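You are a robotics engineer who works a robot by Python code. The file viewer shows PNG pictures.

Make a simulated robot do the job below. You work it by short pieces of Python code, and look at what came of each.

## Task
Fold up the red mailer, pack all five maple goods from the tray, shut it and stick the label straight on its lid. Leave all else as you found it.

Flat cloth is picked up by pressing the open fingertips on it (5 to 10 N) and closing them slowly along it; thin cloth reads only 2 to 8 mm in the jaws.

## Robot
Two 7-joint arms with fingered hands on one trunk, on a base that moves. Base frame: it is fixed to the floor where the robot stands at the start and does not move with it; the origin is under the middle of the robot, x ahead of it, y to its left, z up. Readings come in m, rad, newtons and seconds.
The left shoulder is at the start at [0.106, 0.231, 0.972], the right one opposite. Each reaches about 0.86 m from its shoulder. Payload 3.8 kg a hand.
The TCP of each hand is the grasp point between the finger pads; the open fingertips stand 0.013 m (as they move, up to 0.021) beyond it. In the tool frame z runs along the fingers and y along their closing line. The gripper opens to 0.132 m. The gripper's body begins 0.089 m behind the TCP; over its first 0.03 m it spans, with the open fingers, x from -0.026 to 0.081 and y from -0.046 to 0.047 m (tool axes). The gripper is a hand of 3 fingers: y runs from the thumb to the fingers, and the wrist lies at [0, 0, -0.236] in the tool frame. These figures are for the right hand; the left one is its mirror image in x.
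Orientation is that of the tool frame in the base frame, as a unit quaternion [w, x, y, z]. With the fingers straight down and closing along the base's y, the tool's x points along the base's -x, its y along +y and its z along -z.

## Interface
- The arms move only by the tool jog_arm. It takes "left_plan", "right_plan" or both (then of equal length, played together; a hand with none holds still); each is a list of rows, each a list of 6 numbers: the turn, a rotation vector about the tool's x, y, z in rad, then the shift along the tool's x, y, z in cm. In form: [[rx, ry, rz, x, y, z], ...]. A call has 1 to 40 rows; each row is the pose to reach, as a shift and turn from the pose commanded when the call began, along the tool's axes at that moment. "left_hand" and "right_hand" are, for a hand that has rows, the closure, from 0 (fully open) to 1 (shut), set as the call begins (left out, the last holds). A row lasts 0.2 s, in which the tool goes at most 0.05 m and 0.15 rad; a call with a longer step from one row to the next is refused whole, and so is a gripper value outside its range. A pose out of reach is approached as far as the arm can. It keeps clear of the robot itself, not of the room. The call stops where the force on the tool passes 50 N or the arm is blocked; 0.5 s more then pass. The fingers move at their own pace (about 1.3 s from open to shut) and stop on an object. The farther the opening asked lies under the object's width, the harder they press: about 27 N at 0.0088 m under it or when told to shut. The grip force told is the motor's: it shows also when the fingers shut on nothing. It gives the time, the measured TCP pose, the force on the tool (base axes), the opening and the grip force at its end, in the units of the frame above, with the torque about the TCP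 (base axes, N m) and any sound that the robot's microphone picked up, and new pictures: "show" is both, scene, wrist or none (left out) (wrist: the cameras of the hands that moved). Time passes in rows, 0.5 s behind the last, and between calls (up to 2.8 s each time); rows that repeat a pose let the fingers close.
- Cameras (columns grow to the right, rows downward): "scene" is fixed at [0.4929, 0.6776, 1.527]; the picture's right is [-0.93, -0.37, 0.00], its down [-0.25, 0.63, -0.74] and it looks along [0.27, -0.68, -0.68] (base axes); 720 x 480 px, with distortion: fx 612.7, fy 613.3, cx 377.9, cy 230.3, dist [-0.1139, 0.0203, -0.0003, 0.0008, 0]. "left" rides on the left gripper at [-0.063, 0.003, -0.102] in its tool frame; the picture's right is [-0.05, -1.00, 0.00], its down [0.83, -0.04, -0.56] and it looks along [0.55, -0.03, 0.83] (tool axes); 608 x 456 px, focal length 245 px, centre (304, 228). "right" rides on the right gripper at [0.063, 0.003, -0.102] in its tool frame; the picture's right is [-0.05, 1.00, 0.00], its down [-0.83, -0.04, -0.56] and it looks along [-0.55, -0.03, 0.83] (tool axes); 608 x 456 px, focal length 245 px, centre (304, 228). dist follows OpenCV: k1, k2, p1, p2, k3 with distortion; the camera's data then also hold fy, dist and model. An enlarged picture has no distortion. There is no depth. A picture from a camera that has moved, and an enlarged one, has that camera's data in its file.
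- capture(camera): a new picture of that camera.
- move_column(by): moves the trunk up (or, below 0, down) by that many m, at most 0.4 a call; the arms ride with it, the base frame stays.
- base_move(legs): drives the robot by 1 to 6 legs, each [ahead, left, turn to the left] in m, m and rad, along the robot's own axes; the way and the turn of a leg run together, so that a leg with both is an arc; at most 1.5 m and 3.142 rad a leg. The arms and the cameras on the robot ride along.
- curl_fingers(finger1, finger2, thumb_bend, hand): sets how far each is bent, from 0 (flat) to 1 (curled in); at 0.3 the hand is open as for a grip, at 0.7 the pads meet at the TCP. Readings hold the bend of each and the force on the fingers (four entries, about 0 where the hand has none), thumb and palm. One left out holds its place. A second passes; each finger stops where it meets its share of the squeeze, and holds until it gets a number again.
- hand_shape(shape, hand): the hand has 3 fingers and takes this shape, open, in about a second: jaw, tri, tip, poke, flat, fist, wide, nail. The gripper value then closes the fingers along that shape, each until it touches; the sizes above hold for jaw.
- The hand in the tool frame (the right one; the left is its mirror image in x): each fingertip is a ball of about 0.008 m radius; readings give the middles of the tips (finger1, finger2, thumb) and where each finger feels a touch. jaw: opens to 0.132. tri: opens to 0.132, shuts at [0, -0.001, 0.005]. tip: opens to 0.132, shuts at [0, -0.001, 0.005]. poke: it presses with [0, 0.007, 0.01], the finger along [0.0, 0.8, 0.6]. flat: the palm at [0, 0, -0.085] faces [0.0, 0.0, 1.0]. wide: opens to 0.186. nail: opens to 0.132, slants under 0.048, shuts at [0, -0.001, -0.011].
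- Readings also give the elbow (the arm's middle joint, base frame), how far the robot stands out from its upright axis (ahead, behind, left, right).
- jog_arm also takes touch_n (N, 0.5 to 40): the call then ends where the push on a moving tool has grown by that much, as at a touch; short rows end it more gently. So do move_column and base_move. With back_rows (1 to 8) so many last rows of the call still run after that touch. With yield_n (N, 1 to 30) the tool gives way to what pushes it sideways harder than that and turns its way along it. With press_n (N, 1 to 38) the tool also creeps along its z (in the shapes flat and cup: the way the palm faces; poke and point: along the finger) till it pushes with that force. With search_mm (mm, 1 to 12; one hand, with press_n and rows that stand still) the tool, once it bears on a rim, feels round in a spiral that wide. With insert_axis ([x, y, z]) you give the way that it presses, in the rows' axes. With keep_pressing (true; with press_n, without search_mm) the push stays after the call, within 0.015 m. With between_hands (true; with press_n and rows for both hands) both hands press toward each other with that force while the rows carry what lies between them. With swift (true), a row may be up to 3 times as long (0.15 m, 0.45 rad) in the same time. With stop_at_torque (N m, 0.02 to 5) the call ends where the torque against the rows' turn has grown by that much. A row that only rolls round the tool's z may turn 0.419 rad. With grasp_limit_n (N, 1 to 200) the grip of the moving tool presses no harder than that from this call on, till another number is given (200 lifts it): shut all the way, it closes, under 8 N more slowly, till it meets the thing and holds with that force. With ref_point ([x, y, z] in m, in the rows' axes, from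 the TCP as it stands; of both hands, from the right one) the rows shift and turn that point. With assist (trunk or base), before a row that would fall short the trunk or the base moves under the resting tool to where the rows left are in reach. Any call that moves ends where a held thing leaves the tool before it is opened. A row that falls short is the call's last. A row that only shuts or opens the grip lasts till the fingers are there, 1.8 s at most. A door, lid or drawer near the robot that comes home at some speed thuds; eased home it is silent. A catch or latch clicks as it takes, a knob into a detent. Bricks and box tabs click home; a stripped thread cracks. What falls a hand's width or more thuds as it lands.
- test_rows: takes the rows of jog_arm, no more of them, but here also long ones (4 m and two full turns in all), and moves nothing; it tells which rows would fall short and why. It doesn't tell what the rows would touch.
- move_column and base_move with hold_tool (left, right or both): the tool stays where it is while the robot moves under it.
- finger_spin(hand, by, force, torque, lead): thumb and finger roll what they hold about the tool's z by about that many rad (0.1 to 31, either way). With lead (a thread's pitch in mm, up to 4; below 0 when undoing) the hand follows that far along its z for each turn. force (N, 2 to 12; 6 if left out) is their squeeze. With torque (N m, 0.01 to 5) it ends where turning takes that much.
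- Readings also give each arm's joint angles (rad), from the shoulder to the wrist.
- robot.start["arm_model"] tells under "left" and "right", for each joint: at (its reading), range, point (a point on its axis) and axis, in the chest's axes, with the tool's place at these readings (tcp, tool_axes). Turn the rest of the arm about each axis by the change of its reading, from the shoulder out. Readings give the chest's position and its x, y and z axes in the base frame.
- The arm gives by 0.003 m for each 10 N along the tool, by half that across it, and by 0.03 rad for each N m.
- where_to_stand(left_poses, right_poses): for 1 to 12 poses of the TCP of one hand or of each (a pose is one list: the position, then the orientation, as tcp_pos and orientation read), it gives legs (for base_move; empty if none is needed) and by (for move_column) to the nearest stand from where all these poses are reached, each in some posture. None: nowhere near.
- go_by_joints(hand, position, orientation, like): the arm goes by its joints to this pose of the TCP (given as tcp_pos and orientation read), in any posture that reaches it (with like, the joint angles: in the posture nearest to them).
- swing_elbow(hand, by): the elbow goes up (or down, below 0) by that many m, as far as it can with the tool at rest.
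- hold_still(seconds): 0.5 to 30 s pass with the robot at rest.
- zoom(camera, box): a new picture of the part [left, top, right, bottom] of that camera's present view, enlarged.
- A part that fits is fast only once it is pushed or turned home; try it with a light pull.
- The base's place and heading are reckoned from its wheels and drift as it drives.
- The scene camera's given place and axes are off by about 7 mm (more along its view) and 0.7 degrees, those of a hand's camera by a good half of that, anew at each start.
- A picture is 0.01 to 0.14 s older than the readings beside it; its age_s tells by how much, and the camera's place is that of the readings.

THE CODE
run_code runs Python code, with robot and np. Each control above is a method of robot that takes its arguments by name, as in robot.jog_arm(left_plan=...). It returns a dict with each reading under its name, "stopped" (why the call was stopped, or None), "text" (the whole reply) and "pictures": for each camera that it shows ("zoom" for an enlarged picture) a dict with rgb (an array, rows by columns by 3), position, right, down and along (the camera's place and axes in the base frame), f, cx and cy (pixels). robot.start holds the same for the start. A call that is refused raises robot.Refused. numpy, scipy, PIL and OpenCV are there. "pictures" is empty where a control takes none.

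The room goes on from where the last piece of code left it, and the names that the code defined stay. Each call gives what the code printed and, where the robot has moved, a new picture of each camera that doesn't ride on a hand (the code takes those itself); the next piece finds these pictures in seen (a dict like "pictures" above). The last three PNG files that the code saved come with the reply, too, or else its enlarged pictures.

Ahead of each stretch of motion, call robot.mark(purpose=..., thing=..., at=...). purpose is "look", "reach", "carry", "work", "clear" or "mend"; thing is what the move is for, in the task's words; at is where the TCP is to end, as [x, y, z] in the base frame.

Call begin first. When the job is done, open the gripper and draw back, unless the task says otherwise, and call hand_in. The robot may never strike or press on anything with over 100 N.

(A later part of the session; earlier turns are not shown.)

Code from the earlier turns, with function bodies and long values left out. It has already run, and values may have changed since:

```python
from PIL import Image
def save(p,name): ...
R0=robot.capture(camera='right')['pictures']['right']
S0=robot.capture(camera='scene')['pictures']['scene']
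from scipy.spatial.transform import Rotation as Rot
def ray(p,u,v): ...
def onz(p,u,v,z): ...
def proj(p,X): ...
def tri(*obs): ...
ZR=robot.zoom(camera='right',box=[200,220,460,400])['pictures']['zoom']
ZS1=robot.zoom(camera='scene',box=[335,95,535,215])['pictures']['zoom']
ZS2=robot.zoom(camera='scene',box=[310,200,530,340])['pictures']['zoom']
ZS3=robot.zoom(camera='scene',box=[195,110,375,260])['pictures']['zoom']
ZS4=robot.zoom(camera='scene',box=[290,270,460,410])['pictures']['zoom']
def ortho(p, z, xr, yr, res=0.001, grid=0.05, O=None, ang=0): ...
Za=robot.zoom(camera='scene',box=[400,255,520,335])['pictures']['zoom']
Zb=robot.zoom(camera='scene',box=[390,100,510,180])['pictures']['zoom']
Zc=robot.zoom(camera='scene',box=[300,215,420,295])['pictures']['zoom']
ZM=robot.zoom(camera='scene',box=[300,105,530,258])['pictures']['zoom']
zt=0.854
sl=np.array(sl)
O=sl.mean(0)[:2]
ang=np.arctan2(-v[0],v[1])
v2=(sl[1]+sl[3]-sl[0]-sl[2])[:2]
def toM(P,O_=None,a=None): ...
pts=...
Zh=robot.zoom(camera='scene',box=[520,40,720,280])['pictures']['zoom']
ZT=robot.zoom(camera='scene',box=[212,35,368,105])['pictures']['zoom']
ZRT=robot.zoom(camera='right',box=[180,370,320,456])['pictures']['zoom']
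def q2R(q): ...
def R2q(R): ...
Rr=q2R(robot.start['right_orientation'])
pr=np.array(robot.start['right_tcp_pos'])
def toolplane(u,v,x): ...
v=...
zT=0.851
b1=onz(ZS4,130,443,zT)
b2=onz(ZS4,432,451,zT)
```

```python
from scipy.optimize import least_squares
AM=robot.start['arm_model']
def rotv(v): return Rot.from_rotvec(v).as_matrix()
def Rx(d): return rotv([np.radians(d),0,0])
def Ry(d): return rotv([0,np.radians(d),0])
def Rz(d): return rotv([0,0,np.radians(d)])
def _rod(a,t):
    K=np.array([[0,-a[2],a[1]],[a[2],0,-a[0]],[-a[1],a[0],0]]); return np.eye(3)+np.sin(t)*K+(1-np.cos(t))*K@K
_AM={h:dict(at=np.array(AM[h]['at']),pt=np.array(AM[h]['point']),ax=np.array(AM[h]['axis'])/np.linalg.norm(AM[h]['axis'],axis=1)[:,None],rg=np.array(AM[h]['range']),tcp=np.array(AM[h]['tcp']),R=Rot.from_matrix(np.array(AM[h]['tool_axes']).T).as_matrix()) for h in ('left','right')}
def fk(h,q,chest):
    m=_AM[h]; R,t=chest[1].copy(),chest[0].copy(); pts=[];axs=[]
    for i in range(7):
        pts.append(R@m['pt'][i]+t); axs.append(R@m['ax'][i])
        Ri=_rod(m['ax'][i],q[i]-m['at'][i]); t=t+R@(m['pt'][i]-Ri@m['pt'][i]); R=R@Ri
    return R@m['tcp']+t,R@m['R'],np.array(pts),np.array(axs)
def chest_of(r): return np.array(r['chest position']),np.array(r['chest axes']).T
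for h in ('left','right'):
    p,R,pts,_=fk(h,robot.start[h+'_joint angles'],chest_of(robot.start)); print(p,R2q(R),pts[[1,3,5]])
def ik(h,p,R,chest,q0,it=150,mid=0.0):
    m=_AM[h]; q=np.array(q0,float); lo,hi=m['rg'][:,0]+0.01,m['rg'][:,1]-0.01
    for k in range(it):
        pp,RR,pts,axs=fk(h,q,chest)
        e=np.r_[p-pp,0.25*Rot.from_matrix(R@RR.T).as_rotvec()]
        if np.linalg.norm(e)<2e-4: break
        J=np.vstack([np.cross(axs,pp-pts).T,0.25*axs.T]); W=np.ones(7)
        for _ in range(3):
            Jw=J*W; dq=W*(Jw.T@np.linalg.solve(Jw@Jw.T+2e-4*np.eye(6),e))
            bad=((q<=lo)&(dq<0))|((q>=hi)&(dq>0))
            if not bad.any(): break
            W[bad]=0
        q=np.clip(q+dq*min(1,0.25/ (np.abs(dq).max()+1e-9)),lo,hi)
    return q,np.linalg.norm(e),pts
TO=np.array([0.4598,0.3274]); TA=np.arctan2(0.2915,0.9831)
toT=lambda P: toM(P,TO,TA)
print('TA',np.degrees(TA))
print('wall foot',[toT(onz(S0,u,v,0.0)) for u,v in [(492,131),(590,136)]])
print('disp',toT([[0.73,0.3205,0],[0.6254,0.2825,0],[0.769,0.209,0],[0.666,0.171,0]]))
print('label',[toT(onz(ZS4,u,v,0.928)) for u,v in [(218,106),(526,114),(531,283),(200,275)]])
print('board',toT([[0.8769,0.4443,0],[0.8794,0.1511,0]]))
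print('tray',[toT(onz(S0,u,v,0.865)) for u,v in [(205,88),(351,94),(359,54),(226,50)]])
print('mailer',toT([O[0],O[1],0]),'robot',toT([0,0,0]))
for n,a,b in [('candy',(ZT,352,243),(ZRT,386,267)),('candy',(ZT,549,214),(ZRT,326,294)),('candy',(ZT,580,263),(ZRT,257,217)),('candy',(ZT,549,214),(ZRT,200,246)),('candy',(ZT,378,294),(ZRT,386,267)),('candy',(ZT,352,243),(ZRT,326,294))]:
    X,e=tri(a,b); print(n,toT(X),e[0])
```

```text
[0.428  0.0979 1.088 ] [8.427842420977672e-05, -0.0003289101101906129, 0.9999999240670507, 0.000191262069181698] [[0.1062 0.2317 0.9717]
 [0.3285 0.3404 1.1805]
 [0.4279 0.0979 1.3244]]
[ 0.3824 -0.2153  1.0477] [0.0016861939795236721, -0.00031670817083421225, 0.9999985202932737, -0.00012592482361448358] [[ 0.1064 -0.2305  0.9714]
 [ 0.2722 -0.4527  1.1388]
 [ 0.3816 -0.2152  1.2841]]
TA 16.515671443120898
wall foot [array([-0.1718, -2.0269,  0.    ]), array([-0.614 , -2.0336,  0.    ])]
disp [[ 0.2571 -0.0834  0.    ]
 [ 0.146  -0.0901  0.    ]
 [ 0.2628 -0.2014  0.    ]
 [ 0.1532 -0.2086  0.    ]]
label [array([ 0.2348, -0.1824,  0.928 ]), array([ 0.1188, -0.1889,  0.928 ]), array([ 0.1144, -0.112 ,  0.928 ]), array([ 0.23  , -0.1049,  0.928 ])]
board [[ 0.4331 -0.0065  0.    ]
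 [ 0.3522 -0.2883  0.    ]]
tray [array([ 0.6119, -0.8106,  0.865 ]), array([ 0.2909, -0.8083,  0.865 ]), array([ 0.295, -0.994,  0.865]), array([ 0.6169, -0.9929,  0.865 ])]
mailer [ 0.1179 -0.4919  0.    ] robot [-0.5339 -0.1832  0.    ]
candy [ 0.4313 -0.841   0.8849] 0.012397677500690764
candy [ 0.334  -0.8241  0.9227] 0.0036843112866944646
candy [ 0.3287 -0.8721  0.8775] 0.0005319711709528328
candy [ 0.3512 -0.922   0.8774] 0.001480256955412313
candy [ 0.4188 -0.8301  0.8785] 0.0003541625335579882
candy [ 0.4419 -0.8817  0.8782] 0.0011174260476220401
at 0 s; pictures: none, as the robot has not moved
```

```python
def frame(z,y):
    z=np.array(z,float); z/=np.linalg.norm(z); y=np.array(y,float); y=y-z*(y@z); y/=np.linalg.norm(y); return np.stack([np.cross(y,z),y,z],1)
RD=frame([0,0,-1],[0,1,0])   # fingers down, y to the left
def Lpinch(th): return Ry(th-90)@frame([0,0,-1],[-1,0,0])
def Rside(inc,yaw=0): return Rz(yaw)@Rx(90-inc)@RD      # right hand pointing to +Y, inc below the horizontal
print(Lpinch(45)[:,2],Rside(20,30)[:,2])
def chk(h,seq,chest,q0):
    q=np.array(q0)
    for n,p,R in seq:
        q,e,pts=ik(h,np.array(p),R,chest,q,it=300); print(' ',n,'err %.4f'%e,np.round(q,2),'elbow',np.round(pts[3],2),'wrist',np.round(pts[5],2),'d %.2f'%np.linalg.norm(pts[5]-pts[1]))
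for D in (0.34,0.38):
  for ch in [(np.array([0.0,0,1.15]),Ry(6))]:
    print(D,ch[0]); D0=D+0.118; D1=D+0.04; z=0.851
    chk('left',[('p45',[D0-0.11,0.1,z+0.03],Lpinch(45)),('pre',[D0-0.15,0.1,z+0.0],Lpinch(45)),('p90',[D0-0.08,0.1,z+0.04],Lpinch(90)),('c90',[D1-0.08,0.06,z+0.04],Lpinch(90)),('c70',[D1-0.095,0.06,z+0.04],Lpinch(70)),('roll',[D1-0.08,0.06,z+0.10],Rx(-12)@Lpinch(80))],ch,robot.start['left_joint angles'])
    chk('right',[('press',[D0+0.02,-0.03,z+0.015],Rside(65)),('under',[D1+0.185,-0.10,z+0.025],Rside(20,0)),('over',[D1+0.05,-0.10,z+0.1],Rside(25,30)),('ear',[D1+0.1,-0.17,z+0.04],Rside(45,0)),('ear2',[D1-0.1,-0.17,z+0.04],Rside(45,0)),('flap',[D1-0.07,-0.25,z-0.02],Rside(45,0)),('pinch',[D1,-0.11,z+0.03],Rside(90,0))],ch,robot.start['right_joint angles'])
```

```text
[ 0.7071  0.     -0.7071] [-0.4698  0.8138 -0.342 ]
0.34 [0.   0.   1.15]
  p45 err 0.0161 [ 2.22  0.24 -2.3   2.5  -2.45  1.33  2.99] elbow [0.32 0.14 1.3 ] wrist [0.19 0.08 1.04] d 0.25
  pre err 0.0205 [ 1.96  0.16 -2.23  2.5  -2.45  1.63  2.99] elbow [0.35 0.14 1.22] wrist [0.15 0.08 1.01] d 0.25
  p90 err 0.0001 [ 2.3   0.67 -2.33  2.07 -1.1   0.62  1.3 ] elbow [0.3  0.27 1.36] wrist [0.38 0.1  1.13] d 0.37
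  c90 err 0.0000 [ 2.44  0.49 -2.31  2.26 -1.17  0.45  1.63] elbow [0.28 0.2  1.39] wrist [0.3  0.06 1.13] d 0.32
  c70 err 0.0001 [ 2.96 -0.13 -2.45  2.49 -0.19 -0.3   1.1 ] elbow [0.12 0.   1.4 ] wrist [0.2  0.06 1.11] d 0.26
  roll err 0.0002 [ 2.8   0.46 -2.56  2.48 -0.02 -0.03  0.52] elbow [0.19 0.18 1.46] wrist [0.26 0.11 1.18] d 0.26
  press err 0.0000 [ 1.69  0.84 -1.75  1.69  1.95 -0.74 -0.59] elbow [ 0.34 -0.36  1.21] wrist [ 0.48 -0.13  1.08] d 0.46
  under err 0.0000 [ 1.07  0.82 -1.11  1.03  2.65 -1.1  -1.72] elbow [ 0.29 -0.41  1.05] wrist [ 0.56 -0.32  0.96] d 0.57
  over err 0.0001 [ 1.19  0.99 -1.17  1.41  2.59 -1.38 -1.66] elbow [ 0.29 -0.44  1.1 ] wrist [ 0.54 -0.29  1.05] d 0.51
  ear err 0.0000 [ 1.21  1.25 -1.31  1.66  2.31 -0.89 -1.28] elbow [ 0.24 -0.49  1.14] wrist [ 0.48 -0.34  1.06] d 0.46
  ear2 err 0.0002 [ 1.05  1.68 -1.41  2.41  2.1  -0.52 -1.11] elbow [ 0.12 -0.55  1.2 ] wrist [ 0.28 -0.34  1.06] d 0.28
  flap err 0.0000 [ 0.87  1.66 -1.39  2.1   2.42 -0.64 -1.64] elbow [ 0.12 -0.55  1.18] wrist [ 0.31 -0.42  1.  ] d 0.36
  pinch err 0.0000 [ 1.6   0.93 -1.52  2.09  1.55 -1.31 -0.09] elbow [ 0.32 -0.39  1.2 ] wrist [ 0.38 -0.11  1.12] d 0.36
0.38 [0.   0.   1.15]
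  p45 err 0.0000 [ 2.22  0.36 -2.36  2.48 -2.56  1.26  2.91] elbow [0.33 0.18 1.32] wrist [0.22 0.1  1.05] d 0.26
  pre err 0.0022 [ 2.07  0.25 -2.33  2.5  -2.56  1.45  2.99] elbow [0.34 0.16 1.26] wrist [0.18 0.1  1.02] d 0.25
  p90 err 0.0000 [ 2.24  0.68 -2.3   1.92 -1.02  0.7   1.15] elbow [0.31 0.27 1.35] wrist [0.42 0.1  1.13] d 0.40
  c90 err 0.0000 [ 2.37  0.54 -2.3   2.13 -1.08  0.54  1.45] elbow [0.29 0.22 1.38] wrist [0.34 0.06 1.13] d 0.35
  c70 err 0.0002 [ 2.87 -0.09 -2.56  2.39 -0.3  -0.24  1.11] elbow [0.15 0.02 1.39] wrist [0.24 0.06 1.11] d 0.28
  roll err 0.0000 [ 2.63  0.64 -2.46  2.36  1.78 -0.22 -1.4 ] elbow [0.23 0.24 1.44] wrist [0.3  0.11 1.18] d 0.29
  press err 0.0000 [ 1.65  0.78 -1.7   1.5   2.04 -0.82 -0.74] elbow [ 0.35 -0.35  1.19] wrist [ 0.52 -0.13  1.08] d 0.50
  under err 0.0000 [ 1.17  0.65 -1.11  0.67  2.65 -1.28 -1.78] elbow [ 0.32 -0.35  1.05] wrist [ 0.6  -0.32  0.96] d 0.61
  over err 0.0000 [ 1.25  0.88 -1.17  1.17  2.58 -1.5  -1.71] elbow [ 0.31 -0.41  1.1 ] wrist [ 0.58 -0.29  1.05] d 0.55
  ear err 0.0000 [ 1.24  1.15 -1.31  1.47  2.34 -0.98 -1.33] elbow [ 0.26 -0.47  1.14] wrist [ 0.52 -0.34  1.06] d 0.50
  ear2 err 0.0000 [ 1.1   1.6  -1.39  2.28  2.16 -0.59 -1.14] elbow [ 0.15 -0.54  1.19] wrist [ 0.32 -0.34  1.06] d 0.31
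  flap err 0.0000 [ 0.91  1.57 -1.36  1.97  2.41 -0.71 -1.6 ] elbow [ 0.14 -0.55  1.17] wrist [ 0.35 -0.42  1.  ] d 0.39
  pinch err 0.0000 [ 1.65  0.9  -1.58  1.93  1.61 -1.27 -0.22] elbow [ 0.33 -0.38  1.21] wrist [ 0.42 -0.11  1.12] d 0.40
at 0 s; pictures: none, as the robot has not moved
```

```python
def fromM(P,O_=None,a=None):
    O_=O if O_ is None else O_; a=ang if a is None else a
    P=np.array(P,float); c,s=np.cos(a),np.sin(a)
    return np.concatenate([np.stack([O_[0]+c*P[...,0]-s*P[...,1],O_[1]+s*P[...,0]+c*P[...,1]],-1),P[...,2:]],-1)
fromT=lambda P: fromM(P,TO,TA)
tgt=fromT([-0.385,-0.51,0])[:2]; th=TA+0.002
d=tgt-np.array([-0.0003,0.0009]); c,s=np.cos(-th/2+0.002),np.sin(-th/2+0.002)
leg=np.array([c*d[0]-s*d[1],s*d[0]+c*d[1]])/np.sinc(th/2/np.pi)
print(tgt,leg,th)
robot.mark(purpose='reach',thing='red mailer',at=[float(v) for v in fromT([0.043,-0.413,1.087])])
r=robot.base_move(legs=[[float(leg[0]),float(leg[1]),float(th)]])
print(r['stopped'],r['robot x, y, heading'])
r=robot.move_column(by=0.19,hold_tool='both')
print(r['text']); last=r
```

```text
[ 0.2357 -0.271 ] [ 0.1955 -0.3038] 0.29025284486006303
None [0.2409, -0.2739, 0.301]
time_s: 7.5
left_tcp_pos: [0.6207, -0.0548, 1.0871]
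left_orientation: [-0.001, -0.148, 0.989, 0.0]
left_ft_force: [-0.3, 0.7, 0.4]
left_torque: [0.01, 0.0, 0.03]
left_grip_width: 0.1318
left_grip_force: 0.0
left_shape: jaw
left_bend: [0.3, 0.3, 0.3]
left_finger forces: [0.0, 0.0, 0.0, 0.1, 0.0, 0.1]
left_fingertips: [[-0.0122, 0.0737, 0.0049], [0.0121, 0.0737, 0.0055], [0.0007, -0.0734, 0.0042]]
left_joint angles: [2.313, 1.044, -1.557, 1.829, -1.058, 1.52, -0.34]
left_elbow: [0.4208, 0.1689, 1.3263]
right_tcp_pos: [0.6666, -0.3675, 1.0474]
right_orientation: [0.002, -0.148, 0.989, 0.0]
right_ft_force: [-0.6, 0.1, -0.4]
right_torque: [0.01, -0.01, 0.0]
right_grip_width: 0.1321
right_grip_force: 0.0
right_shape: jaw
right_bend: [0.3, 0.3, 0.3]
right_finger forces: [0.0, 0.0, 0.0, 0.0, 0.1, 0.1]
right_fingertips: [[0.0113, 0.0733, 0.004], [-0.0117, 0.0742, 0.0047], [0.0004, -0.0751, 0.0041]]
right_joint angles: [2.265, 1.445, -1.637, 2.157, 2.007, -1.473, -0.449]
right_elbow: [0.5943, -0.6568, 1.2993]
trunk travel left (down, up): [-0.44, 0.042]
robot x, y, heading: [0.2412, -0.2741, 0.301]
stands out: [0.516, 0.28, 0.435, 0.544]
chest position: [0.253, -0.2687, 1.1468]
chest axes: [[0.9138, 0.2794, -0.2948], [-0.2924, 0.9563, 0.0], [0.2819, 0.0862, 0.9556]]
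at 7 s; pictures: scene
```

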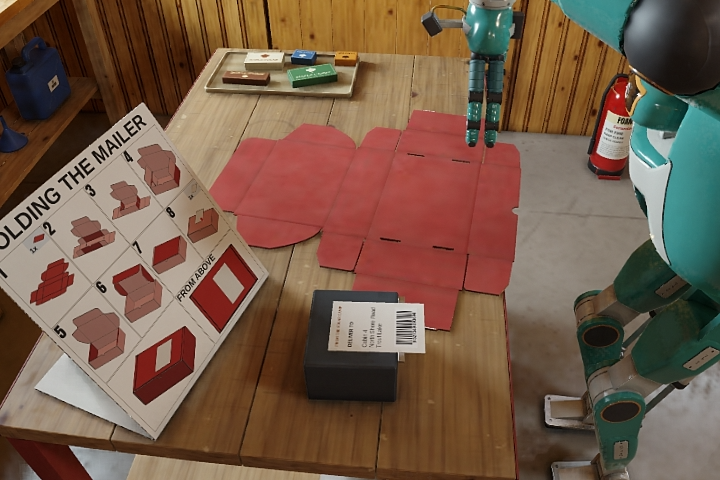

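```python
S1=seen['scene']; r1=last
L1=robot.capture(camera='left')['pictures']['left']; save(L1,'l.png')
R1=robot.capture(camera='right')['pictures']['right']; save(R1,'r.png')
Zh1=robot.zoom(camera='scene',box=[400,0,580,160])['pictures']['zoom']; save(Zh1,'z1.png')
for p in (L1,R1,S1): print({k:v for k,v in p.items() if k!='rgb'})
```

```text
{'position': array([ 0.6787, -0.0334,  1.1895]), 'right': array([ 0.3415, -0.9399, -0.0013]), 'down': array([-0.7809, -0.2846,  0.5561]), 'along': array([-0.5231, -0.189 , -0.8311]), 'f': 244.8, 'cx': 304.0, 'cy': 228.0, 'age_s': 0.052}
{'position': array([ 0.6068, -0.3837,  1.1507]), 'right': array([-0.2419,  0.9703, -0.0005]), 'down': array([0.8078, 0.2017, 0.5539]), 'along': array([ 0.5376,  0.1335, -0.8326]), 'f': 244.8, 'cx': 304.0, 'cy': 228.0, 'age_s': 0.054}
{'position': array([0.4929, 0.6776, 1.527 ]), 'right': array([-0.9293, -0.3692,  0.    ]), 'down': array([-0.2501,  0.6296, -0.7355]), 'along': array([ 0.2716, -0.6836, -0.6775]), 'f': 612.7, 'cx': 377.9, 'cy': 230.3, 'fy': 613.3, 'dist': array([-0.1139,  0.0203, -0.0003,  0.0008,  0.    ]), 'model': 'radial', 'age_s': 0.084}
at 7 s; pictures: l.png, r.png, z1.png
```

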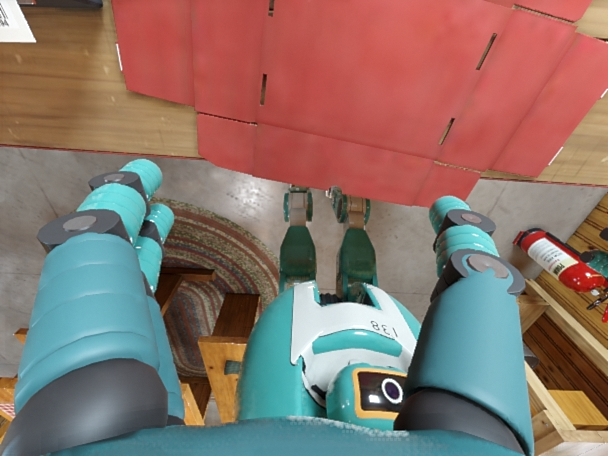

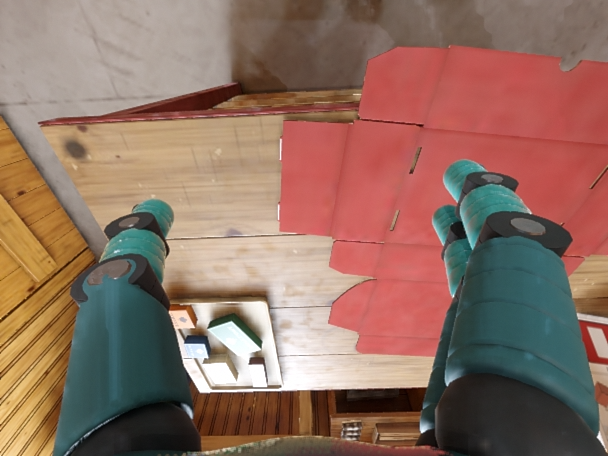

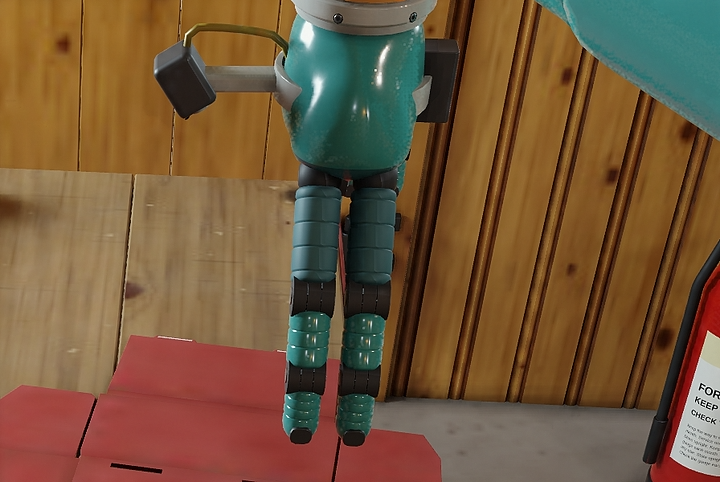

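```python
ZL1a=robot.zoom(camera='left',box=[100,0,340,180])['pictures']['zoom']; save(ZL1a,'z1.png')
ZL1b=robot.zoom(camera='left',box=[368,10,608,190])['pictures']['zoom']; save(ZL1b,'z2.png')
ZR1a=robot.zoom(camera='right',box=[260,30,590,280])['pictures']['zoom']; save(ZR1a,'z3.png')
ZR1b=robot.zoom(camera='right',box=[160,270,330,400])['pictures']['zoom']
ZR1c=robot.zoom(camera='right',box=[300,230,470,360])['pictures']['zoom']
```

```text
at 7 s; pictures: z1.png, z2.png, z3.png
```

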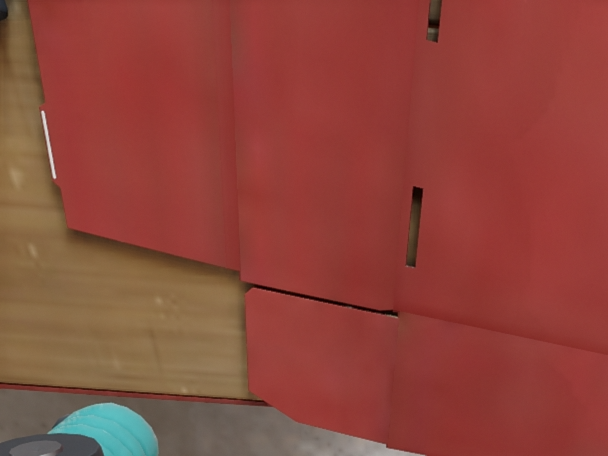

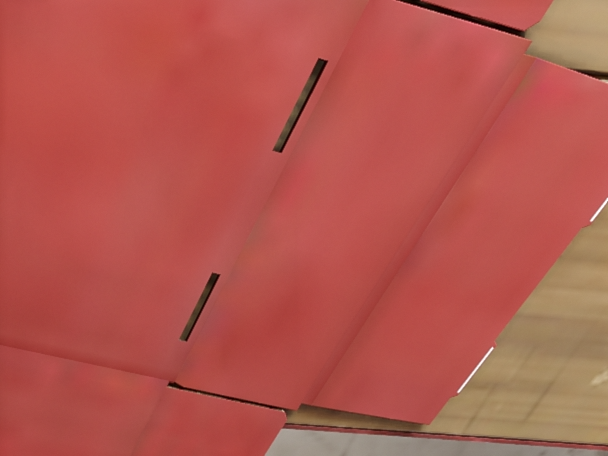

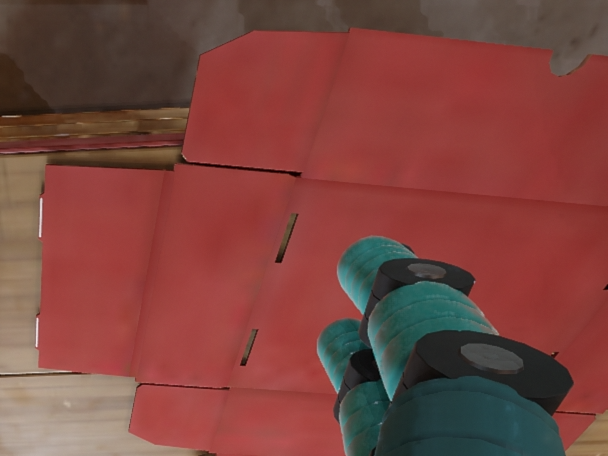

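```python
def tag(p,cam,r=None,pre=False):
    p['cam']=cam; p['pre']=pre
    if cam!='scene': p['Rt']=q2R(r[cam+'_orientation'])
    return p
for p in (S0,S1,ZS1,ZS2,ZS3,ZS4,Za,Zb,Zc,ZT,Zh1,ZM): tag(p,'scene')
for p in (ZR,ZRT,R0): tag(p,'right',robot.start,True)
for p in (L1,ZL1a,ZL1b): tag(p,'left',r1)
for p in (R1,ZR1a,ZR1b,ZR1c): tag(p,'right',r1)
CAL=np.zeros(21)  # scene 6, left 6, right 6, odometry 3
def fix(p,cal=None):
    cal=CAL if cal is None else cal
    q=dict(p); A=np.stack([p['right'],p['down'],p['along']],1); U,_,Vt=np.linalg.svd(A); A=U@Vt; pos=np.array(p['position'],float)
    if p['cam']=='scene': A=rotv(cal[0:3])@A; pos=pos+cal[3:6]
    else:
        c=cal[6:12] if p['cam']=='left' else cal[12:18]; A=rotv(p['Rt']@c[:3])@A; pos=pos+p['Rt']@c[3:]
    if p['pre'] or p['cam']=='scene':
        Rr=rotv([0,0,cal[20]]); c0=np.array([0.24,-0.27,0]); A=Rr@A; pos=Rr@(pos-c0)+c0+np.array([cal[18],cal[19],0])
    q['position']=pos;q['right'],q['down'],q['along']=A.T; return q
OBS={'sRF_r':[(Zb,369,363),(ZL1b,216,274),(ZR1a,279,262),(ZR,253,226)],'sRF_f':[(Zb,475,376),(ZL1b,184,340),(ZR1a,295,214),(ZR,245,198)],
'sRB_r':[(Zb,101,327),(ZL1b,322,60),(ZR1a,244,365),(ZR,273,288)],'sRB_f':[(Zb,205,341),(ZL1b,278,151),(ZR1a,255,330),(ZR,267,265)],
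'sLF_r':[(ZS2,400,164),(ZL1a,418,188),(ZR,569,181)],'sLF_f':[(ZS2,468,174),(ZL1a,411,266),(ZR,573,149)],'sLB_f':[(Zc,603,160),(ZL1a,432,41),(ZR,562,227)],
'RiF':[(Zb,570,112),(ZL1b,429,424),(ZR1a,46,165),(ZR,38,214)],'RiB':[(Zb,141,62),(ZR1a,38,368),(ZR,103,320)],
'RoF':[(Zb,570,242),(ZL1b,298,410),(ZR1a,174,164)],'RoB':[(Zb,79,181),(ZL1b,531,41),(ZR1a,135,382)],
'LiF':[(Za,298,450),(ZL1a,68,228)],'LoF':[(Za,368,209),(ZL1a,241,281)],'LFb':[(Za,592,240),(ZL1a,250,391)],'LFc':[(Za,650,175),(ZL1a,297,421)],'LFw':[(Za,683,38),(ZL1a,386,447)],
'RFw':[(ZS1,667,291),(ZR1a,349,28)],'RFc':[(ZS1,662,232),(ZR1a,254,31)],'RFb':[(ZS1,641,204),(ZR1a,200,55)],'notch':[(ZS1,633,441),(ZR1a,563,75)],
'RBb':[(ZS1,148,142),(ZR1a,129,431)],'RBc':[(ZS1,116,164),(ZR1a,155,444)],
'candy1':[(ZT,580,263),(ZRT,257,217)],'candy2':[(ZT,549,214),(ZRT,200,246)],'candy3':[(ZT,378,294),(ZRT,386,267)],'candy4':[(ZT,352,243),(ZRT,326,294)],
'tabR':[(S0,484,59),(R1,41,125)]}
FLAT=[k for k in OBS if k[0] in 'sn' or k[:2] in ('LF','RF','RB')]
def tool2w(r,h,v): return np.array(r[h+'_tcp_pos'])+q2R(r[h+'_orientation'])@np.array(v)
KNOWN=[(Zh1,301,425,tool2w(r1,'left',r1['left_fingertips'][0]),0.002),(Zh1,353,427,tool2w(r1,'left',r1['left_fingertips'][1]),0.002)]
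ZTOP=None
def BA(verbose=True):
    global CAL,PTS
    keys=list(OBS); X0=np.array([tri(*[(fix(p),u,v) for p,u,v in OBS[k]])[0] for k in keys])
    sig=np.r_[[0.008]*3,[0.005]*3,[0.005]*3,[0.0025]*3,[0.005]*3,[0.0025]*3,0.01,0.01,0.015]
    def res(x):
        cal=x[:21]; z=x[21]; X=x[22:].reshape(-1,3); out=[cal/sig]; cache={}
        def F(p):
            if id(p) not in cache: cache[id(p)]=fix(p,cal)
            return cache[id(p)]
        for k,P in zip(keys,X):
            for p,u,v in OBS[k]:
                s=(0.0008 if p['cam']=='scene' else 0.002)*p['f']*(3 if k=='tabR' else 1)
                out.append((proj(F(p),P)[0]-[u,v])/s)
            if k in FLAT: out.append([(P[2]-z)/0.0007])
        for p,u,v,P,s in KNOWN:
            q=F(p); out.append((proj(q,P)[0]-[u,v])/p['f']*np.linalg.norm(P-q['position'])/s)
        if ZTOP: out.append([(z-ZTOP)/0.0005])
        return np.concatenate(out)
    s=least_squares(res,np.r_[CAL,0.854,X0.ravel()],loss='soft_l1',x_scale=0.01)
    CAL=s.x[:21]; PTS=dict(zip(keys,s.x[22:].reshape(-1,3)))
    cov=np.linalg.inv(s.jac.T@s.jac)
    if verbose: print('rms',np.sqrt(np.mean(s.fun**2)),'z',s.x[21],np.sqrt(cov[21,21]),'\n',CAL,'\n sd pt',np.sqrt(np.diag(cov))[22:25])
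    return s
s=BA()
v=(PTS['sLF_r']+PTS['sLF_f']+PTS['sLB_f']-PTS['sRF_r']-PTS['sRF_f']-PTS['sRB_f']); ang=np.arctan2(-v[0],v[1]); O=((PTS['sLB_f']+PTS['sRB_f']+PTS['sLF_r']+PTS['sRF_r'])/4)[:2]
print(O,np.degrees(ang))
for k in PTS: print(k,toM(PTS[k]))
```

```text
rms 0.3761447948442277 z 0.8627431226548492 0.002189611125382074 
 [-0.0043  0.0027 -0.0081 -0.001   0.0008 -0.0005 -0.0002  0.0004 -0.0028  0.0017 -0.001  -0.0029 -0.0022  0.      0.0065 -0.0051 -0.0001  0.0008 -0.005
 -0.0016  0.0007] 
 sd pt [0.0019 0.0021 0.0022]
[ 0.6963 -0.108 ] 8.808085277185144
sRF_r [-0.026  -0.1172  0.8629]
sRF_f [-0.0582 -0.1174  0.863 ]
sRB_r [ 0.0582 -0.117   0.8629]
sRB_f [ 0.026  -0.1175  0.8628]
sLF_r [-0.0258  0.1174  0.8627]
sLF_f [-0.0583  0.1172  0.8626]
sLB_f [0.0258 0.1173 0.863 ]
RiF [-0.0737 -0.2756  0.8626]
RiB [ 0.074  -0.2762  0.8627]
RoF [-0.0807 -0.1993  0.862 ]
RoB [ 0.0809 -0.1984  0.8619]
LiF [-0.0734  0.2752  0.8629]
LoF [-0.0807  0.1975  0.8626]
LFb [-0.1348  0.1954  0.8626]
LFc [-0.147   0.1708  0.8625]
LFw [-0.1523  0.1216  0.8627]
RFw [-0.1527 -0.1218  0.8623]
RFc [-0.1473 -0.1708  0.863 ]
RFb [-0.1349 -0.1962  0.8626]
notch [-0.1425  0.0021  0.8628]
RBb [ 0.1341 -0.1961  0.8626]
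RBc [ 0.1468 -0.1712  0.8627]
candy1 [ 0.2559 -0.3503  0.8842]
candy2 [ 0.2842 -0.396   0.8842]
candy3 [ 0.3401 -0.2994  0.8841]
candy4 [ 0.369  -0.3466  0.884 ]
tabR [-0.0469 -0.5416  0.8619]
at 7 s; pictures: none, as the robot has not moved
```

```python
from scipy.interpolate import CubicSpline, PchipInterpolator
from scipy.spatial.transform import Slerp
ZT0=0.8597
SC=fix(S0)
a_=onz(SC,484,59,ZT0); b_=onz(SC,517,478,ZT0); print(a_,b_,[onz(fix(L1),u,v,ZT0) for u,v in [(2,145),(195,156),(606,184)]],[onz(fix(R1),u,v,ZT0) for u,v in [(41,125),(358,110)]])
TO=b_[:2]; TA=np.arctan2(a_[0]-b_[0],b_[1]-a_[1]); print('TA',np.degrees(TA),'mailer in T',toT([*O,0]),'robot',toT([0.2412,-0.2741,0]))
print('edge in M',toM(np.array([onz(fix(L1),u,v,ZT0) for u,v in [(2,145),(195,156),(606,184)]])))
class Fr:
    def __init__(s,O,a,z=None): s.O=np.array([O[0],O[1],ZT0 if z is None else z]); s.a=a; s.R=rotv([0,0,a])
    def p(s,v): return s.O+np.array(v,float)@s.R.T
    def P(s,v,R): return (s.p(v),s.R@R)
    def inv(s,P): return (np.array(P,float)-s.O)@s.R
M=Fr(O,ang); T=Fr(TO,TA)
def meas(h,r=None):
    r=last if r is None else r
    return np.array(r[h+'_tcp_pos']),q2R(r[h+'_orientation'])
CMD={h:meas(h) for h in ('left','right')}
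def sync(*hs):
    for h in hs: CMD[h]=meas(h)
def spline(wps,n=None,v=0.03,w=0.11,ease=(1,1),ts=None):
    P=np.array([x[0] for x in wps]); Rs=Rot.from_matrix(np.array([x[1] for x in wps]))
    da=(Rs[1:]*Rs[:-1].inv()).magnitude(); d=np.maximum(np.maximum(np.linalg.norm(np.diff(P,axis=0),axis=1)/v,da/w),1e-3)
    if ts is not None: d=np.array(ts,float)
    t=np.r_[0,np.cumsum(d)]; L=t[-1]; t/=L
    if n is None: n=int(np.ceil(L*(1+0.1*sum(ease))))+1
    u=np.linspace(0,1,400); sp=np.ones(400)
    if ease[0]: sp=np.minimum(sp,0.25+0.75*u/0.2)
    if ease[1]: sp=np.minimum(sp,0.2+0.8*(1-u)/0.25)
    S=np.r_[0,np.cumsum((sp[1:]+sp[:-1])/2)]; S/=S[-1]; s=np.clip(np.interp(np.arange(1,n+1)/n,u,S),0,1)
    return list(zip(PchipInterpolator(t,P)(s),Slerp(t,Rs)(s).as_matrix()))
def rows_of(h,poses):
    p0,R0_=CMD[h]; return [[float(x) for x in np.r_[Rot.from_matrix(R0_.T@R).as_rotvec(),100*R0_.T@(p-p0)]] for p,R in poses]
def pad(a,n): return a+[a[-1]]*(n-len(a))
def steps(h,poses):
    ps=[CMD[h]]+poses; return max(np.linalg.norm(a[0]-b[0]) for a,b in zip(ps,ps[1:])),max(Rot.from_matrix(a[1].T@b[1]).magnitude() for a,b in zip(ps,ps[1:]))
def _args(left,right):
    n=max(len(left or []),len(right or [])); kw={}
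    if left: kw['left_plan']=rows_of('left',pad(left,n))
    if right: kw['right_plan']=rows_of('right',pad(right,n))
    return kw
def test(left=None,right=None):
    for h,x in (('left',left),('right',right)):
        if x: print(h,len(x),'rows, max step %.3f m %.3f rad'%steps(h,x))
    print(robot.test_rows(**_args(left,right))['text'])
def brief(r,F=None):
    F=M if F is None else F
    print('t',r['time_s'],'stopped:',r['stopped'],[ (k,r[k]) for k in r if 'sound' in k or 'heard' in k])
    for h in ('left','right'):
        p,R=meas(h,r); print(' ',h,'at',F.inv(p),'z',np.round(F.R.T@R[:,2],2),'off cmd mm',np.round(1000*F.R.T@(p-CMD[h][0]),1),'F',np.round(F.R.T@np.array(r[h+'_ft_force']),1),'T',np.round(F.R.T@np.array(r[h+'_torque']),2),'w',r[h+'_grip_width'],'g',r[h+'_grip_force'],'q',np.round(r[h+'_joint angles'],2))
LOG=[]
def jog(left=None,right=None,lh=None,rh=None,quiet=False,**k):
    global last
    kw=_args(left,right)
    if lh is not None: kw['left_hand']=lh
    if rh is not None: kw['right_hand']=rh
    r=robot.jog_arm(**kw,**k); last=r; LOG.append(r)
    for h,x in (('left',left),('right',right)):
        if x: CMD[h]=x[-1] if (r['stopped'] is None and 'press_n' not in k and 'yield_n' not in k) else meas(h,r)
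    if not quiet: brief(r)
    extra=[l for l in r['text'].split('\n') if not l.startswith(('left_','right_','time_s','trunk travel','robot x','stands out','chest'))]
    if extra: print('  >>',extra)
    return r
def snap(cam,name=None,box=None):
    p=robot.capture(camera=cam)['pictures'][cam] if box is None else robot.zoom(camera=cam,box=[int(x) for x in box])['pictures']['zoom']
    tag(p,cam,last)
    if name: save(p,name)
    return p
def mark(purpose,thing,at): robot.mark(purpose=purpose,thing=thing,at=[float(round(x,4)) for x in at])
def lowest(R,tips=((0.012,0.008,0.005),(-0.012,0.008,0.005),(0,-0.009,0.004))): return min((R@np.array(t))[2] for t in tips)-0.008
YP=0.045
Rp=Rside(75); hz=0.003-lowest(Rp)
pl=spline([CMD['left'],M.P([-0.15,YP,0.11],Rz(-25)@Lpinch(65)),M.P([-0.158,YP,0.04],Lpinch(55)),M.P([-0.132,YP,0.001],Lpinch(55))],n=24)
pr_=spline([CMD['right'],M.P([0.0,-0.09,0.09],Rside(78)),M.P([0.02,-0.06,hz+0.008],Rp)],n=20)
test(pl,pr_)
```

```text
[ 0.7315 -0.6531  0.8597] [0.4492 0.3281 0.8597] [array([0.4541, 0.3134, 0.8597]), array([0.5278, 0.0696, 0.8597]), array([ 0.6923, -0.4974,  0.8597])] [array([ 0.7342, -0.6527,  0.8597]), array([ 0.637 , -0.3158,  0.8597])]
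TA 16.051743956786794 mailer in T [ 0.1169 -0.4874  0.    ] robot [-0.3664 -0.5212  0.    ]
edge in M [[-0.1748  0.4536  0.8597]
 [-0.1393  0.2014  0.8597]
 [-0.0635 -0.3841  0.8597]]
left 24 rows, max step 0.014 m 0.087 rad
right 20 rows, max step 0.018 m 0.021 rad
left hand would fall short: row 13, 14, 15, 16, 17, 18, 19, 20, 21, 22, 23, 24 (row 13: joint 1, 4 at its end (1 is at the shoulder); short by 0.006 m and 0.052 rad; the last pose is in reach with the trunk moved by -0.25 m; with assist the robot looks for a place from which the rows are in reach)
left fingertips at the last pose, as now bent (base frame): [[0.499, -0.08, 0.815], [0.503, -0.104, 0.815], [0.621, -0.073, 0.901]]
right fingertips at the last pose, as now bent (base frame): [[0.703, -0.093, 0.899], [0.727, -0.09, 0.899], [0.737, -0.234, 0.862]]
at 7 s; pictures: scene
```

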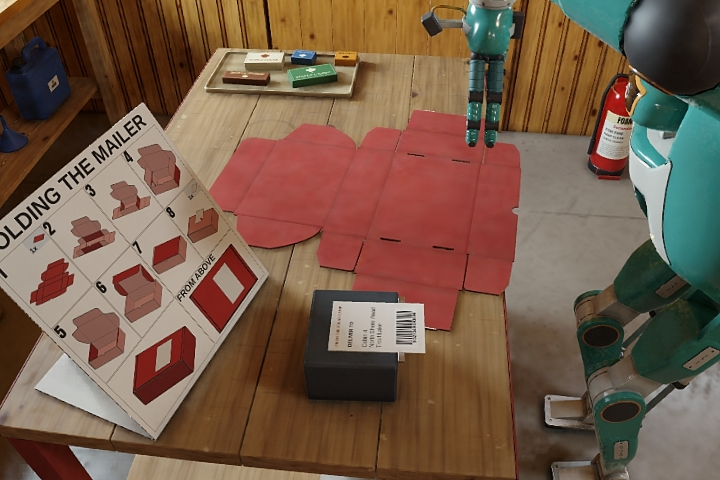

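```python
def Lp(th,side=0): return Ry(th-90)@Rx(-side)@frame([0,0,-1],[-1,0,0])   # side>0: wrist to the left
print(Lp(90,30)[:,2])
for th,side,yp in [(62,0,0.04),(66,0,0.04),(70,0,0.04),(55,35,0.04),(62,30,0.04),(62,-15,0.04)]:
    w=[CMD['left'],M.P([-0.13,yp,0.11],Rz(-25)@Lp(th+12,side)),M.P([-0.148,yp,0.04],Lp(th,side)),M.P([-0.13,yp,0.001],Lp(th,side)),M.P([-0.10,yp,0.043],Lp(th,side)),M.P([-0.08,yp,0.046],Lp(90,side)),M.P([-0.16,yp-0.04,0.046],Rz(7)@Lp(90,side)),M.P([-0.175,yp-0.04,0.046],Rz(7)@Lp(75,side))]
    print(th,side,robot.test_rows(**_args(spline(w,n=40),None))['text'].split('\n')[0])
```

```text
[ 0.    -0.5   -0.866]
62 0 left hand would fall short: row 17, 18, 19, 20, 21 (row 17: joint 4 at its end (1 is at the shoulder); short by 0.005 m and 0.035 rad; another posture of the arm reaches the last pose; with assist the robot looks for a place from which the rows are in reach)
66 0 left hand would fall short: row 19, 20 (row 19: joint 4 at its end (1 is at the shoulder); short by 0.003 m and 0.017 rad; another posture of the arm reaches the last pose; with assist the robot looks for a place from which the rows are in reach)
70 0 every row is in reach
55 35 left hand would fall short: row 18, 19, 20, 21, 38, 39, 40 (row 18: joint 4 at its end (1 is at the shoulder); short by 0.006 m and 0.035 rad; another posture of the arm reaches the last pose; with assist the robot looks for a place from which the rows are in reach)
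62 30 left hand would fall short: row 19, 20, 21, 38, 39, 40 (row 19: joint 4 at its end (1 is at the shoulder); short by 0.011 m and 0.07 rad; another posture of the arm reaches the last pose; with assist the robot looks for a place from which the rows are in reach)
62 -15 every row is in reach
at 7 s; pictures: scene
```

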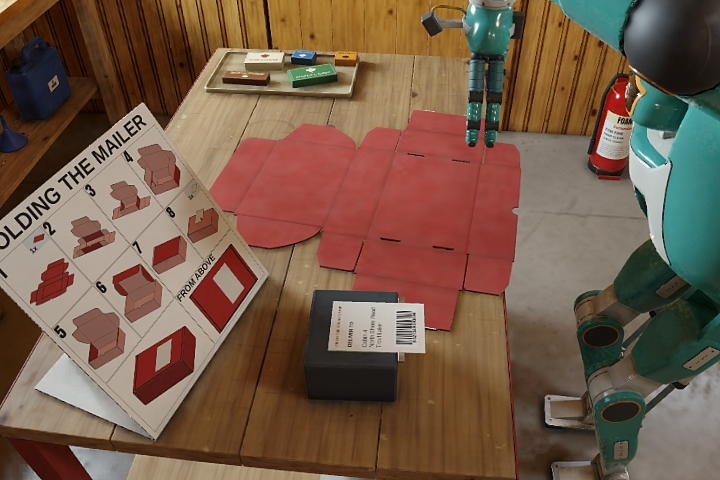

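```python
YP=0.04; TH=60; SD=-17
pl=spline([CMD['left'],M.P([-0.125,YP,0.12],Rz(-25)@Lp(TH+12,SD*0.7)),M.P([-0.146,YP,0.045],Lp(TH,SD)),M.P([-0.134,YP,0.003],Lp(TH,SD))],n=22)
pr_=spline([CMD['right'],M.P([0.0,-0.09,0.09],Rside(78)),M.P([0.02,-0.06,hz+0.008],Rp)],n=20)
t=robot.test_rows(**_args(pl,pr_))['text']; print(t)
if 'short' not in t:
    mark('reach','front wall and base of the red mailer',pl[-1][0])
    r=jog(pl,pr_,lh=0.6,rh=1.0); r2=r
    print(r['left_fingertips'],r['right_fingertips'],r['left_bend'],r['right_bend'],r['chest position'])
    L2=snap('left','l.png'); R2=snap('right','r.png'); Z2=snap('scene','z1.png',[380,80,620,260])
```

```text
every row is in reach
left fingertips at the last pose, as now bent (base frame): [[0.492, -0.085, 0.825], [0.5, -0.107, 0.819], [0.623, -0.077, 0.898]]
right fingertips at the last pose, as now bent (base frame): [[0.703, -0.093, 0.899], [0.727, -0.09, 0.899], [0.737, -0.234, 0.862]]
t 12.3 stopped: None []
  left at [-0.1332  0.04    0.0034] z [ 0.48  0.3  -0.83] off cmd mm [0.8 0.  0.4] F [-0.1 -0.6  1. ] T [-0.   -0.01  0.01] w 0.0526 g 0.1 q [ 2.18  0.5  -1.96  2.38 -2.02  1.46  2.35]
  right at [ 0.0216 -0.0595  0.0252] z [-0.    0.25 -0.97] off cmd mm [1.6 0.5 0. ] F [ 0.5  0.1 -1. ] T [ 0.04 -0.02  0.01] w 0.0107 g 0.1 q [ 1.96  0.87 -1.7   1.7   1.82 -0.96 -0.27]
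  >> ["left joints allow a turn about the tool's z of: [5.934, -0.873]", "right joints allow a turn about the tool's z of: [3.84, -2.618]"]
[[-0.0112, 0.0338, 0.0049], [0.0119, 0.0337, 0.0053], [0.0002, -0.035, 0.0036]] [[0.0124, 0.0111, 0.0058], [-0.0125, 0.0106, 0.0057], [-0.0003, -0.0196, 0.0041]] [0.54, 0.54, 0.54] [0.68, 0.68, 0.65] [0.2538, -0.2684, 1.1417]
at 12 s; pictures: scene, l.png, r.png, z1.png
```

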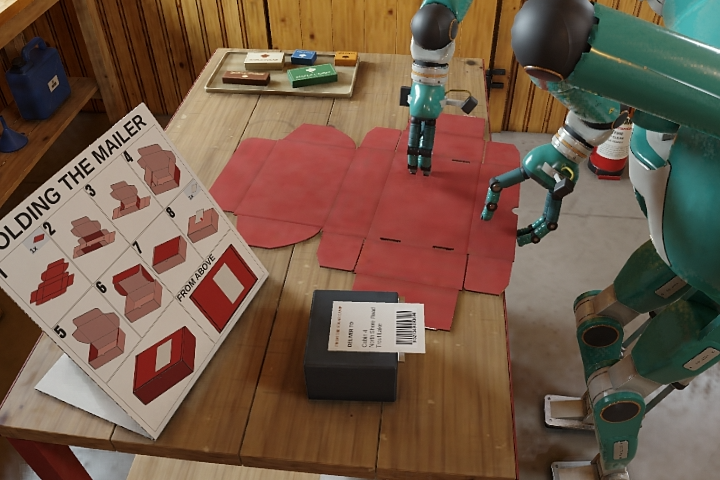

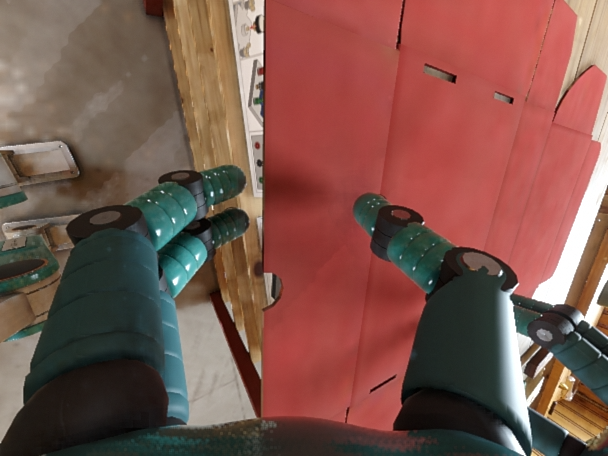

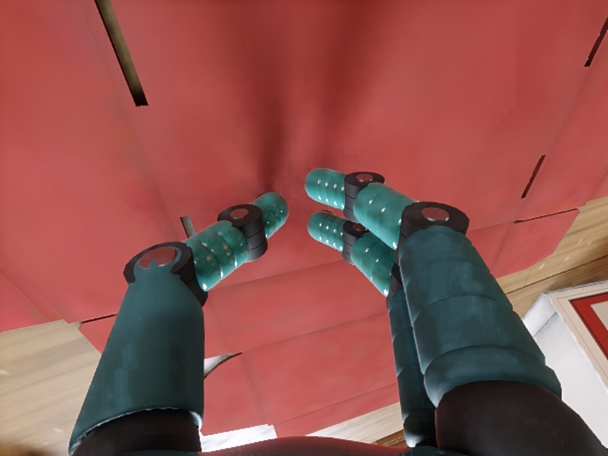

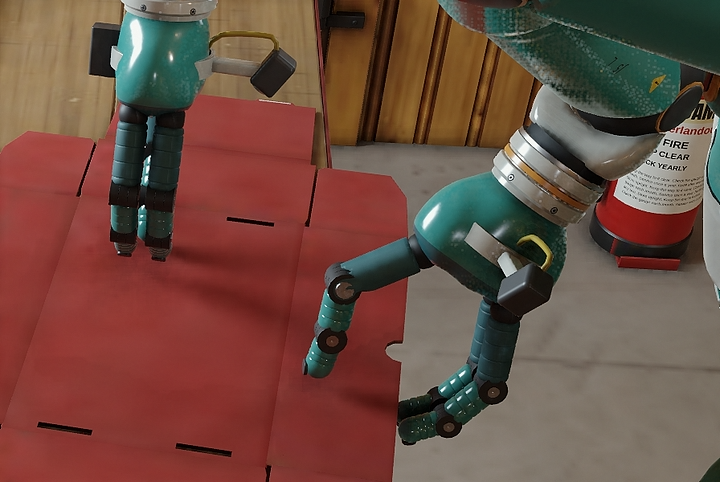

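```python
def tp(p,r,h,u,v,x):
    pp,RR=meas(h,r); o,d=ray(fix(p),u,v); o=RR.T@(o-pp); d=RR.T@d; return (o+d*(x-o[0])/d[0])
print('left .54'); 
for n,u,v,x in [('f mid',104,217,-0.0225),('f dist',180,176,-0.021),('f tip',232,179,-0.012),('t mid',480,262,-0.0105),('t dist',401,213,-0.009),('t tip',368,208,0),('f base',90,425,-0.023),('t base',465,440,-0.011)]: print(n,tp(L2,r2,'left',u,v,x))
print('right .68/.65')
for n,u,v,x in [('f mid',435,213,0.0225),('f dist',365,177,0.021),('f tip',320,184,0.012),('t mid',157,256,0.0105),('t dist',239,213,0.009),('t tip',274,208,0)]: print(n,tp(R2,r2,'right',u,v,x))
print('right .3')
for n,u,v,x in [('f mid',524,226,0.0225),('f dist',492,178,0.021),('f tip',465,180,0.012),('t mid',112,268,0.0105),('t dist',129,221,0.009),('t tip',155,217,0)]: print(n,tp(R1,r1,'right',u,v,x))
print('scene left')
for n,u,v,x in [('t base',422,252,-0.008),('t mid',344,291,-0.0105),('t dist',332,341,-0.009),('t tip',319,364,0),('f mid',493,392,-0.0225),('f dist',449,428,-0.021),('f tip',412,431,-0.012),('f base',503,315,-0.02),('cam',524,290,-0.075),('wrist',572,130,0),('ring',545,175,0)]: print(n,tp(Z2,r2,'left',u,v,x))
for n,u,v in [('cam',293,62),('cam',252,80),('cam',270,97),('cam',270,50),('cable',270,35),('box',90,50),('body',115,60),('body',208,50),('ring',123,8),('ring',216,5)]:
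    pp,RR=meas('right',r2); o,d=ray(fix(Z2),u,v); o=RR.T@(o-pp); d=RR.T@d; print(n,o+d*(0-o[1])/d[1])
print('edge',[M.inv(onz(fix(L2),u,v,ZT0+0.003)) for u,v in [(265,50),(263,200),(262,350),(282,292)]])
```

```text
left .54
f mid [-0.0225  0.0595 -0.0462]
f dist [-0.021   0.0532 -0.0106]
f tip [-0.012   0.038   0.0101]
t mid [-0.0105 -0.0571 -0.0446]
t dist [-0.009  -0.042  -0.0111]
t tip [ 0.     -0.0333  0.0088]
f base [-0.023   0.029  -0.0944]
t base [-0.011  -0.0255 -0.0917]
right .68/.65
f mid [ 0.0225  0.035  -0.0473]
f dist [ 0.021   0.0234 -0.0174]
f tip [ 0.012   0.0077 -0.0008]
t mid [ 0.0105 -0.0447 -0.0445]
t dist [ 0.009  -0.0255 -0.0178]
t tip [ 0.     -0.0146  0.0013]
right .3
f mid [ 0.0225  0.0512 -0.0551]
f dist [ 0.021   0.064  -0.0239]
f tip [ 0.012   0.0682 -0.0044]
t mid [ 0.0105 -0.0572 -0.0491]
t dist [ 0.009  -0.071  -0.0192]
t tip [ 0.     -0.0735 -0.0008]
scene left
t base [-0.008  -0.0319 -0.091 ]
t mid [-0.0105 -0.0552 -0.0466]
t dist [-0.009  -0.0406 -0.016 ]
t tip [ 0.     -0.0343  0.0038]
f mid [-0.0225  0.0544 -0.0469]
f dist [-0.021   0.0492 -0.0125]
f tip [-0.012   0.0362  0.0047]
f base [-0.02    0.0277 -0.0887]
cam [-0.075   0.0023 -0.1197]
wrist [ 0.     -0.0056 -0.1942]
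ring [ 0.     -0.0006 -0.1653]
cam [ 0.0797  0.     -0.1257]
cam [ 0.0558  0.     -0.1113]
cam [ 0.0684  0.     -0.1017]
cam [ 0.0645  0.     -0.1316]
cable [ 0.0633  0.     -0.1409]
box [-0.049   0.     -0.1185]
body [-0.0324  0.     -0.1139]
body [ 0.026   0.     -0.1271]
ring [-0.0301  0.     -0.1476]
ring [ 0.0279  0.     -0.1558]
edge [array([-0.1556,  0.1054,  0.003 ]), array([-0.156 ,  0.0477,  0.003 ]), array([-0.1561, -0.0343,  0.003 ]), array([-0.1451, -0.0017,  0.003 ])]
at 12 s; pictures: none, as the robot has not moved
```

```python
ZL2=snap('left',None,[340,20,580,200]); ZL2b=snap('left',None,[240,260,480,440]); ZR2=snap('right',None,[100,60,340,240]); ZR2b=snap('right',None,[400,40,608,230])
def line(h,d,n,R=None):
    p,R0_=CMD[h]; return [(p+np.array(d)*(i+1)/n,R0_) for i in range(n)]
mark('work','hold the base of the red mailer down',M.p([0.02,-0.06,hz]))
r=jog(right=line('right',[0,0,-0.016],11),touch_n=3.5)
p,R=meas('right'); print('lowest tip z',p[2]+lowest(R,r['right_fingertips']),r['right_fingertips'],r['right_finger forces'])
print(r['text'])
ims=[np.asarray(x['rgb']) for x in (ZL2,ZL2b,ZR2,ZR2b)]
Image.fromarray(np.vstack([np.hstack(ims[:2]),np.hstack(ims[2:])]).astype(np.uint8)).save('z1.png')
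```

```text
t 14.9 stopped: stopped in row 10 (right hand): the force on the tool changed by as much as was asked; the commanded pose now lies on the row's line, as far along as the tool got []
  left at [-0.1352  0.0406  0.0022] z [ 0.48  0.3  -0.83] off cmd mm [-1.2  0.6 -0.8] F [ 0.1 -0.  -0.2] T [0.02 0.04 0.01] w 0.0526 g 0.1 q [ 2.18  0.5  -1.97  2.37 -2.03  1.46  2.35]
  right at [ 0.0206 -0.058   0.016 ] z [-0.    0.25 -0.97] off cmd mm [0. 0. 0.] F [-0.6 -0.4  0.7] T [ 0.01 -0.   -0.02] w 0.0003 g 27.3 q [ 1.95  0.86 -1.72  1.7   1.81 -0.94 -0.27]
  >> ["right joints allow a turn about the tool's z of: [3.84, -2.618]", "stopped in row 10 (right hand): the force on the tool changed by as much as was asked; the commanded pose now lies on the row's line, as far along as the tool got"]
lowest tip z 0.8642426950042726 [[0.0117, 0.0, 0.0036], [-0.0126, 0.0001, 0.0035], [0.0003, -0.0019, 0.0016]] [0.0, 0.0, 0.1, 0.1, 0.1, 0.0]
time_s: 14.9
left_tcp_pos: [0.5565, -0.0886, 0.8619]
left_orientation: [-0.288, 0.751, -0.592, 0.057]
left_ft_force: [0.1, 0.0, -0.2]
left_torque: [0.01, 0.04, 0.01]
left_grip_width: 0.0526
left_grip_force: 0.1
left_shape: jaw
left_bend: [0.54, 0.54, 0.54]
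left_finger forces: [0.0, 0.1, 0.0, 0.0, 0.0, 0.0]
left_fingertips: [[-0.0112, 0.0338, 0.0049], [0.0119, 0.0337, 0.0053], [0.0002, -0.035, 0.0036]]
left_joint angles: [2.176, 0.497, -1.97, 2.37, -2.03, 1.456, 2.349]
left_elbow: [0.5279, 0.0406, 1.2487]
right_tcp_pos: [0.7255, -0.1622, 0.8757]
right_orientation: [-0.011, -0.077, 0.989, 0.128]
right_ft_force: [-0.5, -0.5, 0.7]
right_torque: [0.01, 0.0, -0.02]
right_grip_width: 0.0003
right_grip_force: 27.3
right_shape: jaw
right_bend: [0.73, 0.73, 0.72]
right_finger forces: [0.0, 0.0, 0.1, 0.1, 0.1, 0.0]
right_fingertips: [[0.0117, 0.0, 0.0036], [-0.0126, 0.0001, 0.0035], [0.0003, -0.0019, 0.0016]]
right_joint angles: [1.946, 0.864, -1.721, 1.705, 1.806, -0.939, -0.271]
right_elbow: [0.6847, -0.4984, 1.21]
right joints allow a turn about the tool's z of: [3.84, -2.618]
trunk travel left (down, up): [-0.439, 0.042]
robot x, y, heading: [0.2412, -0.2742, 0.301]
stands out: [0.539, 0.28, 0.302, 0.419]
chest position: [0.2539, -0.2683, 1.1436]
chest axes: [[0.9126, 0.279, -0.2988], [-0.2924, 0.9563, 0.0], [0.2858, 0.0874, 0.9543]]
stopped in row 10 (right hand): the force on the tool changed by as much as was asked; the commanded pose now lies on the row's line, as far along as the tool got
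at 15 s; pictures: scene, z1.png
```

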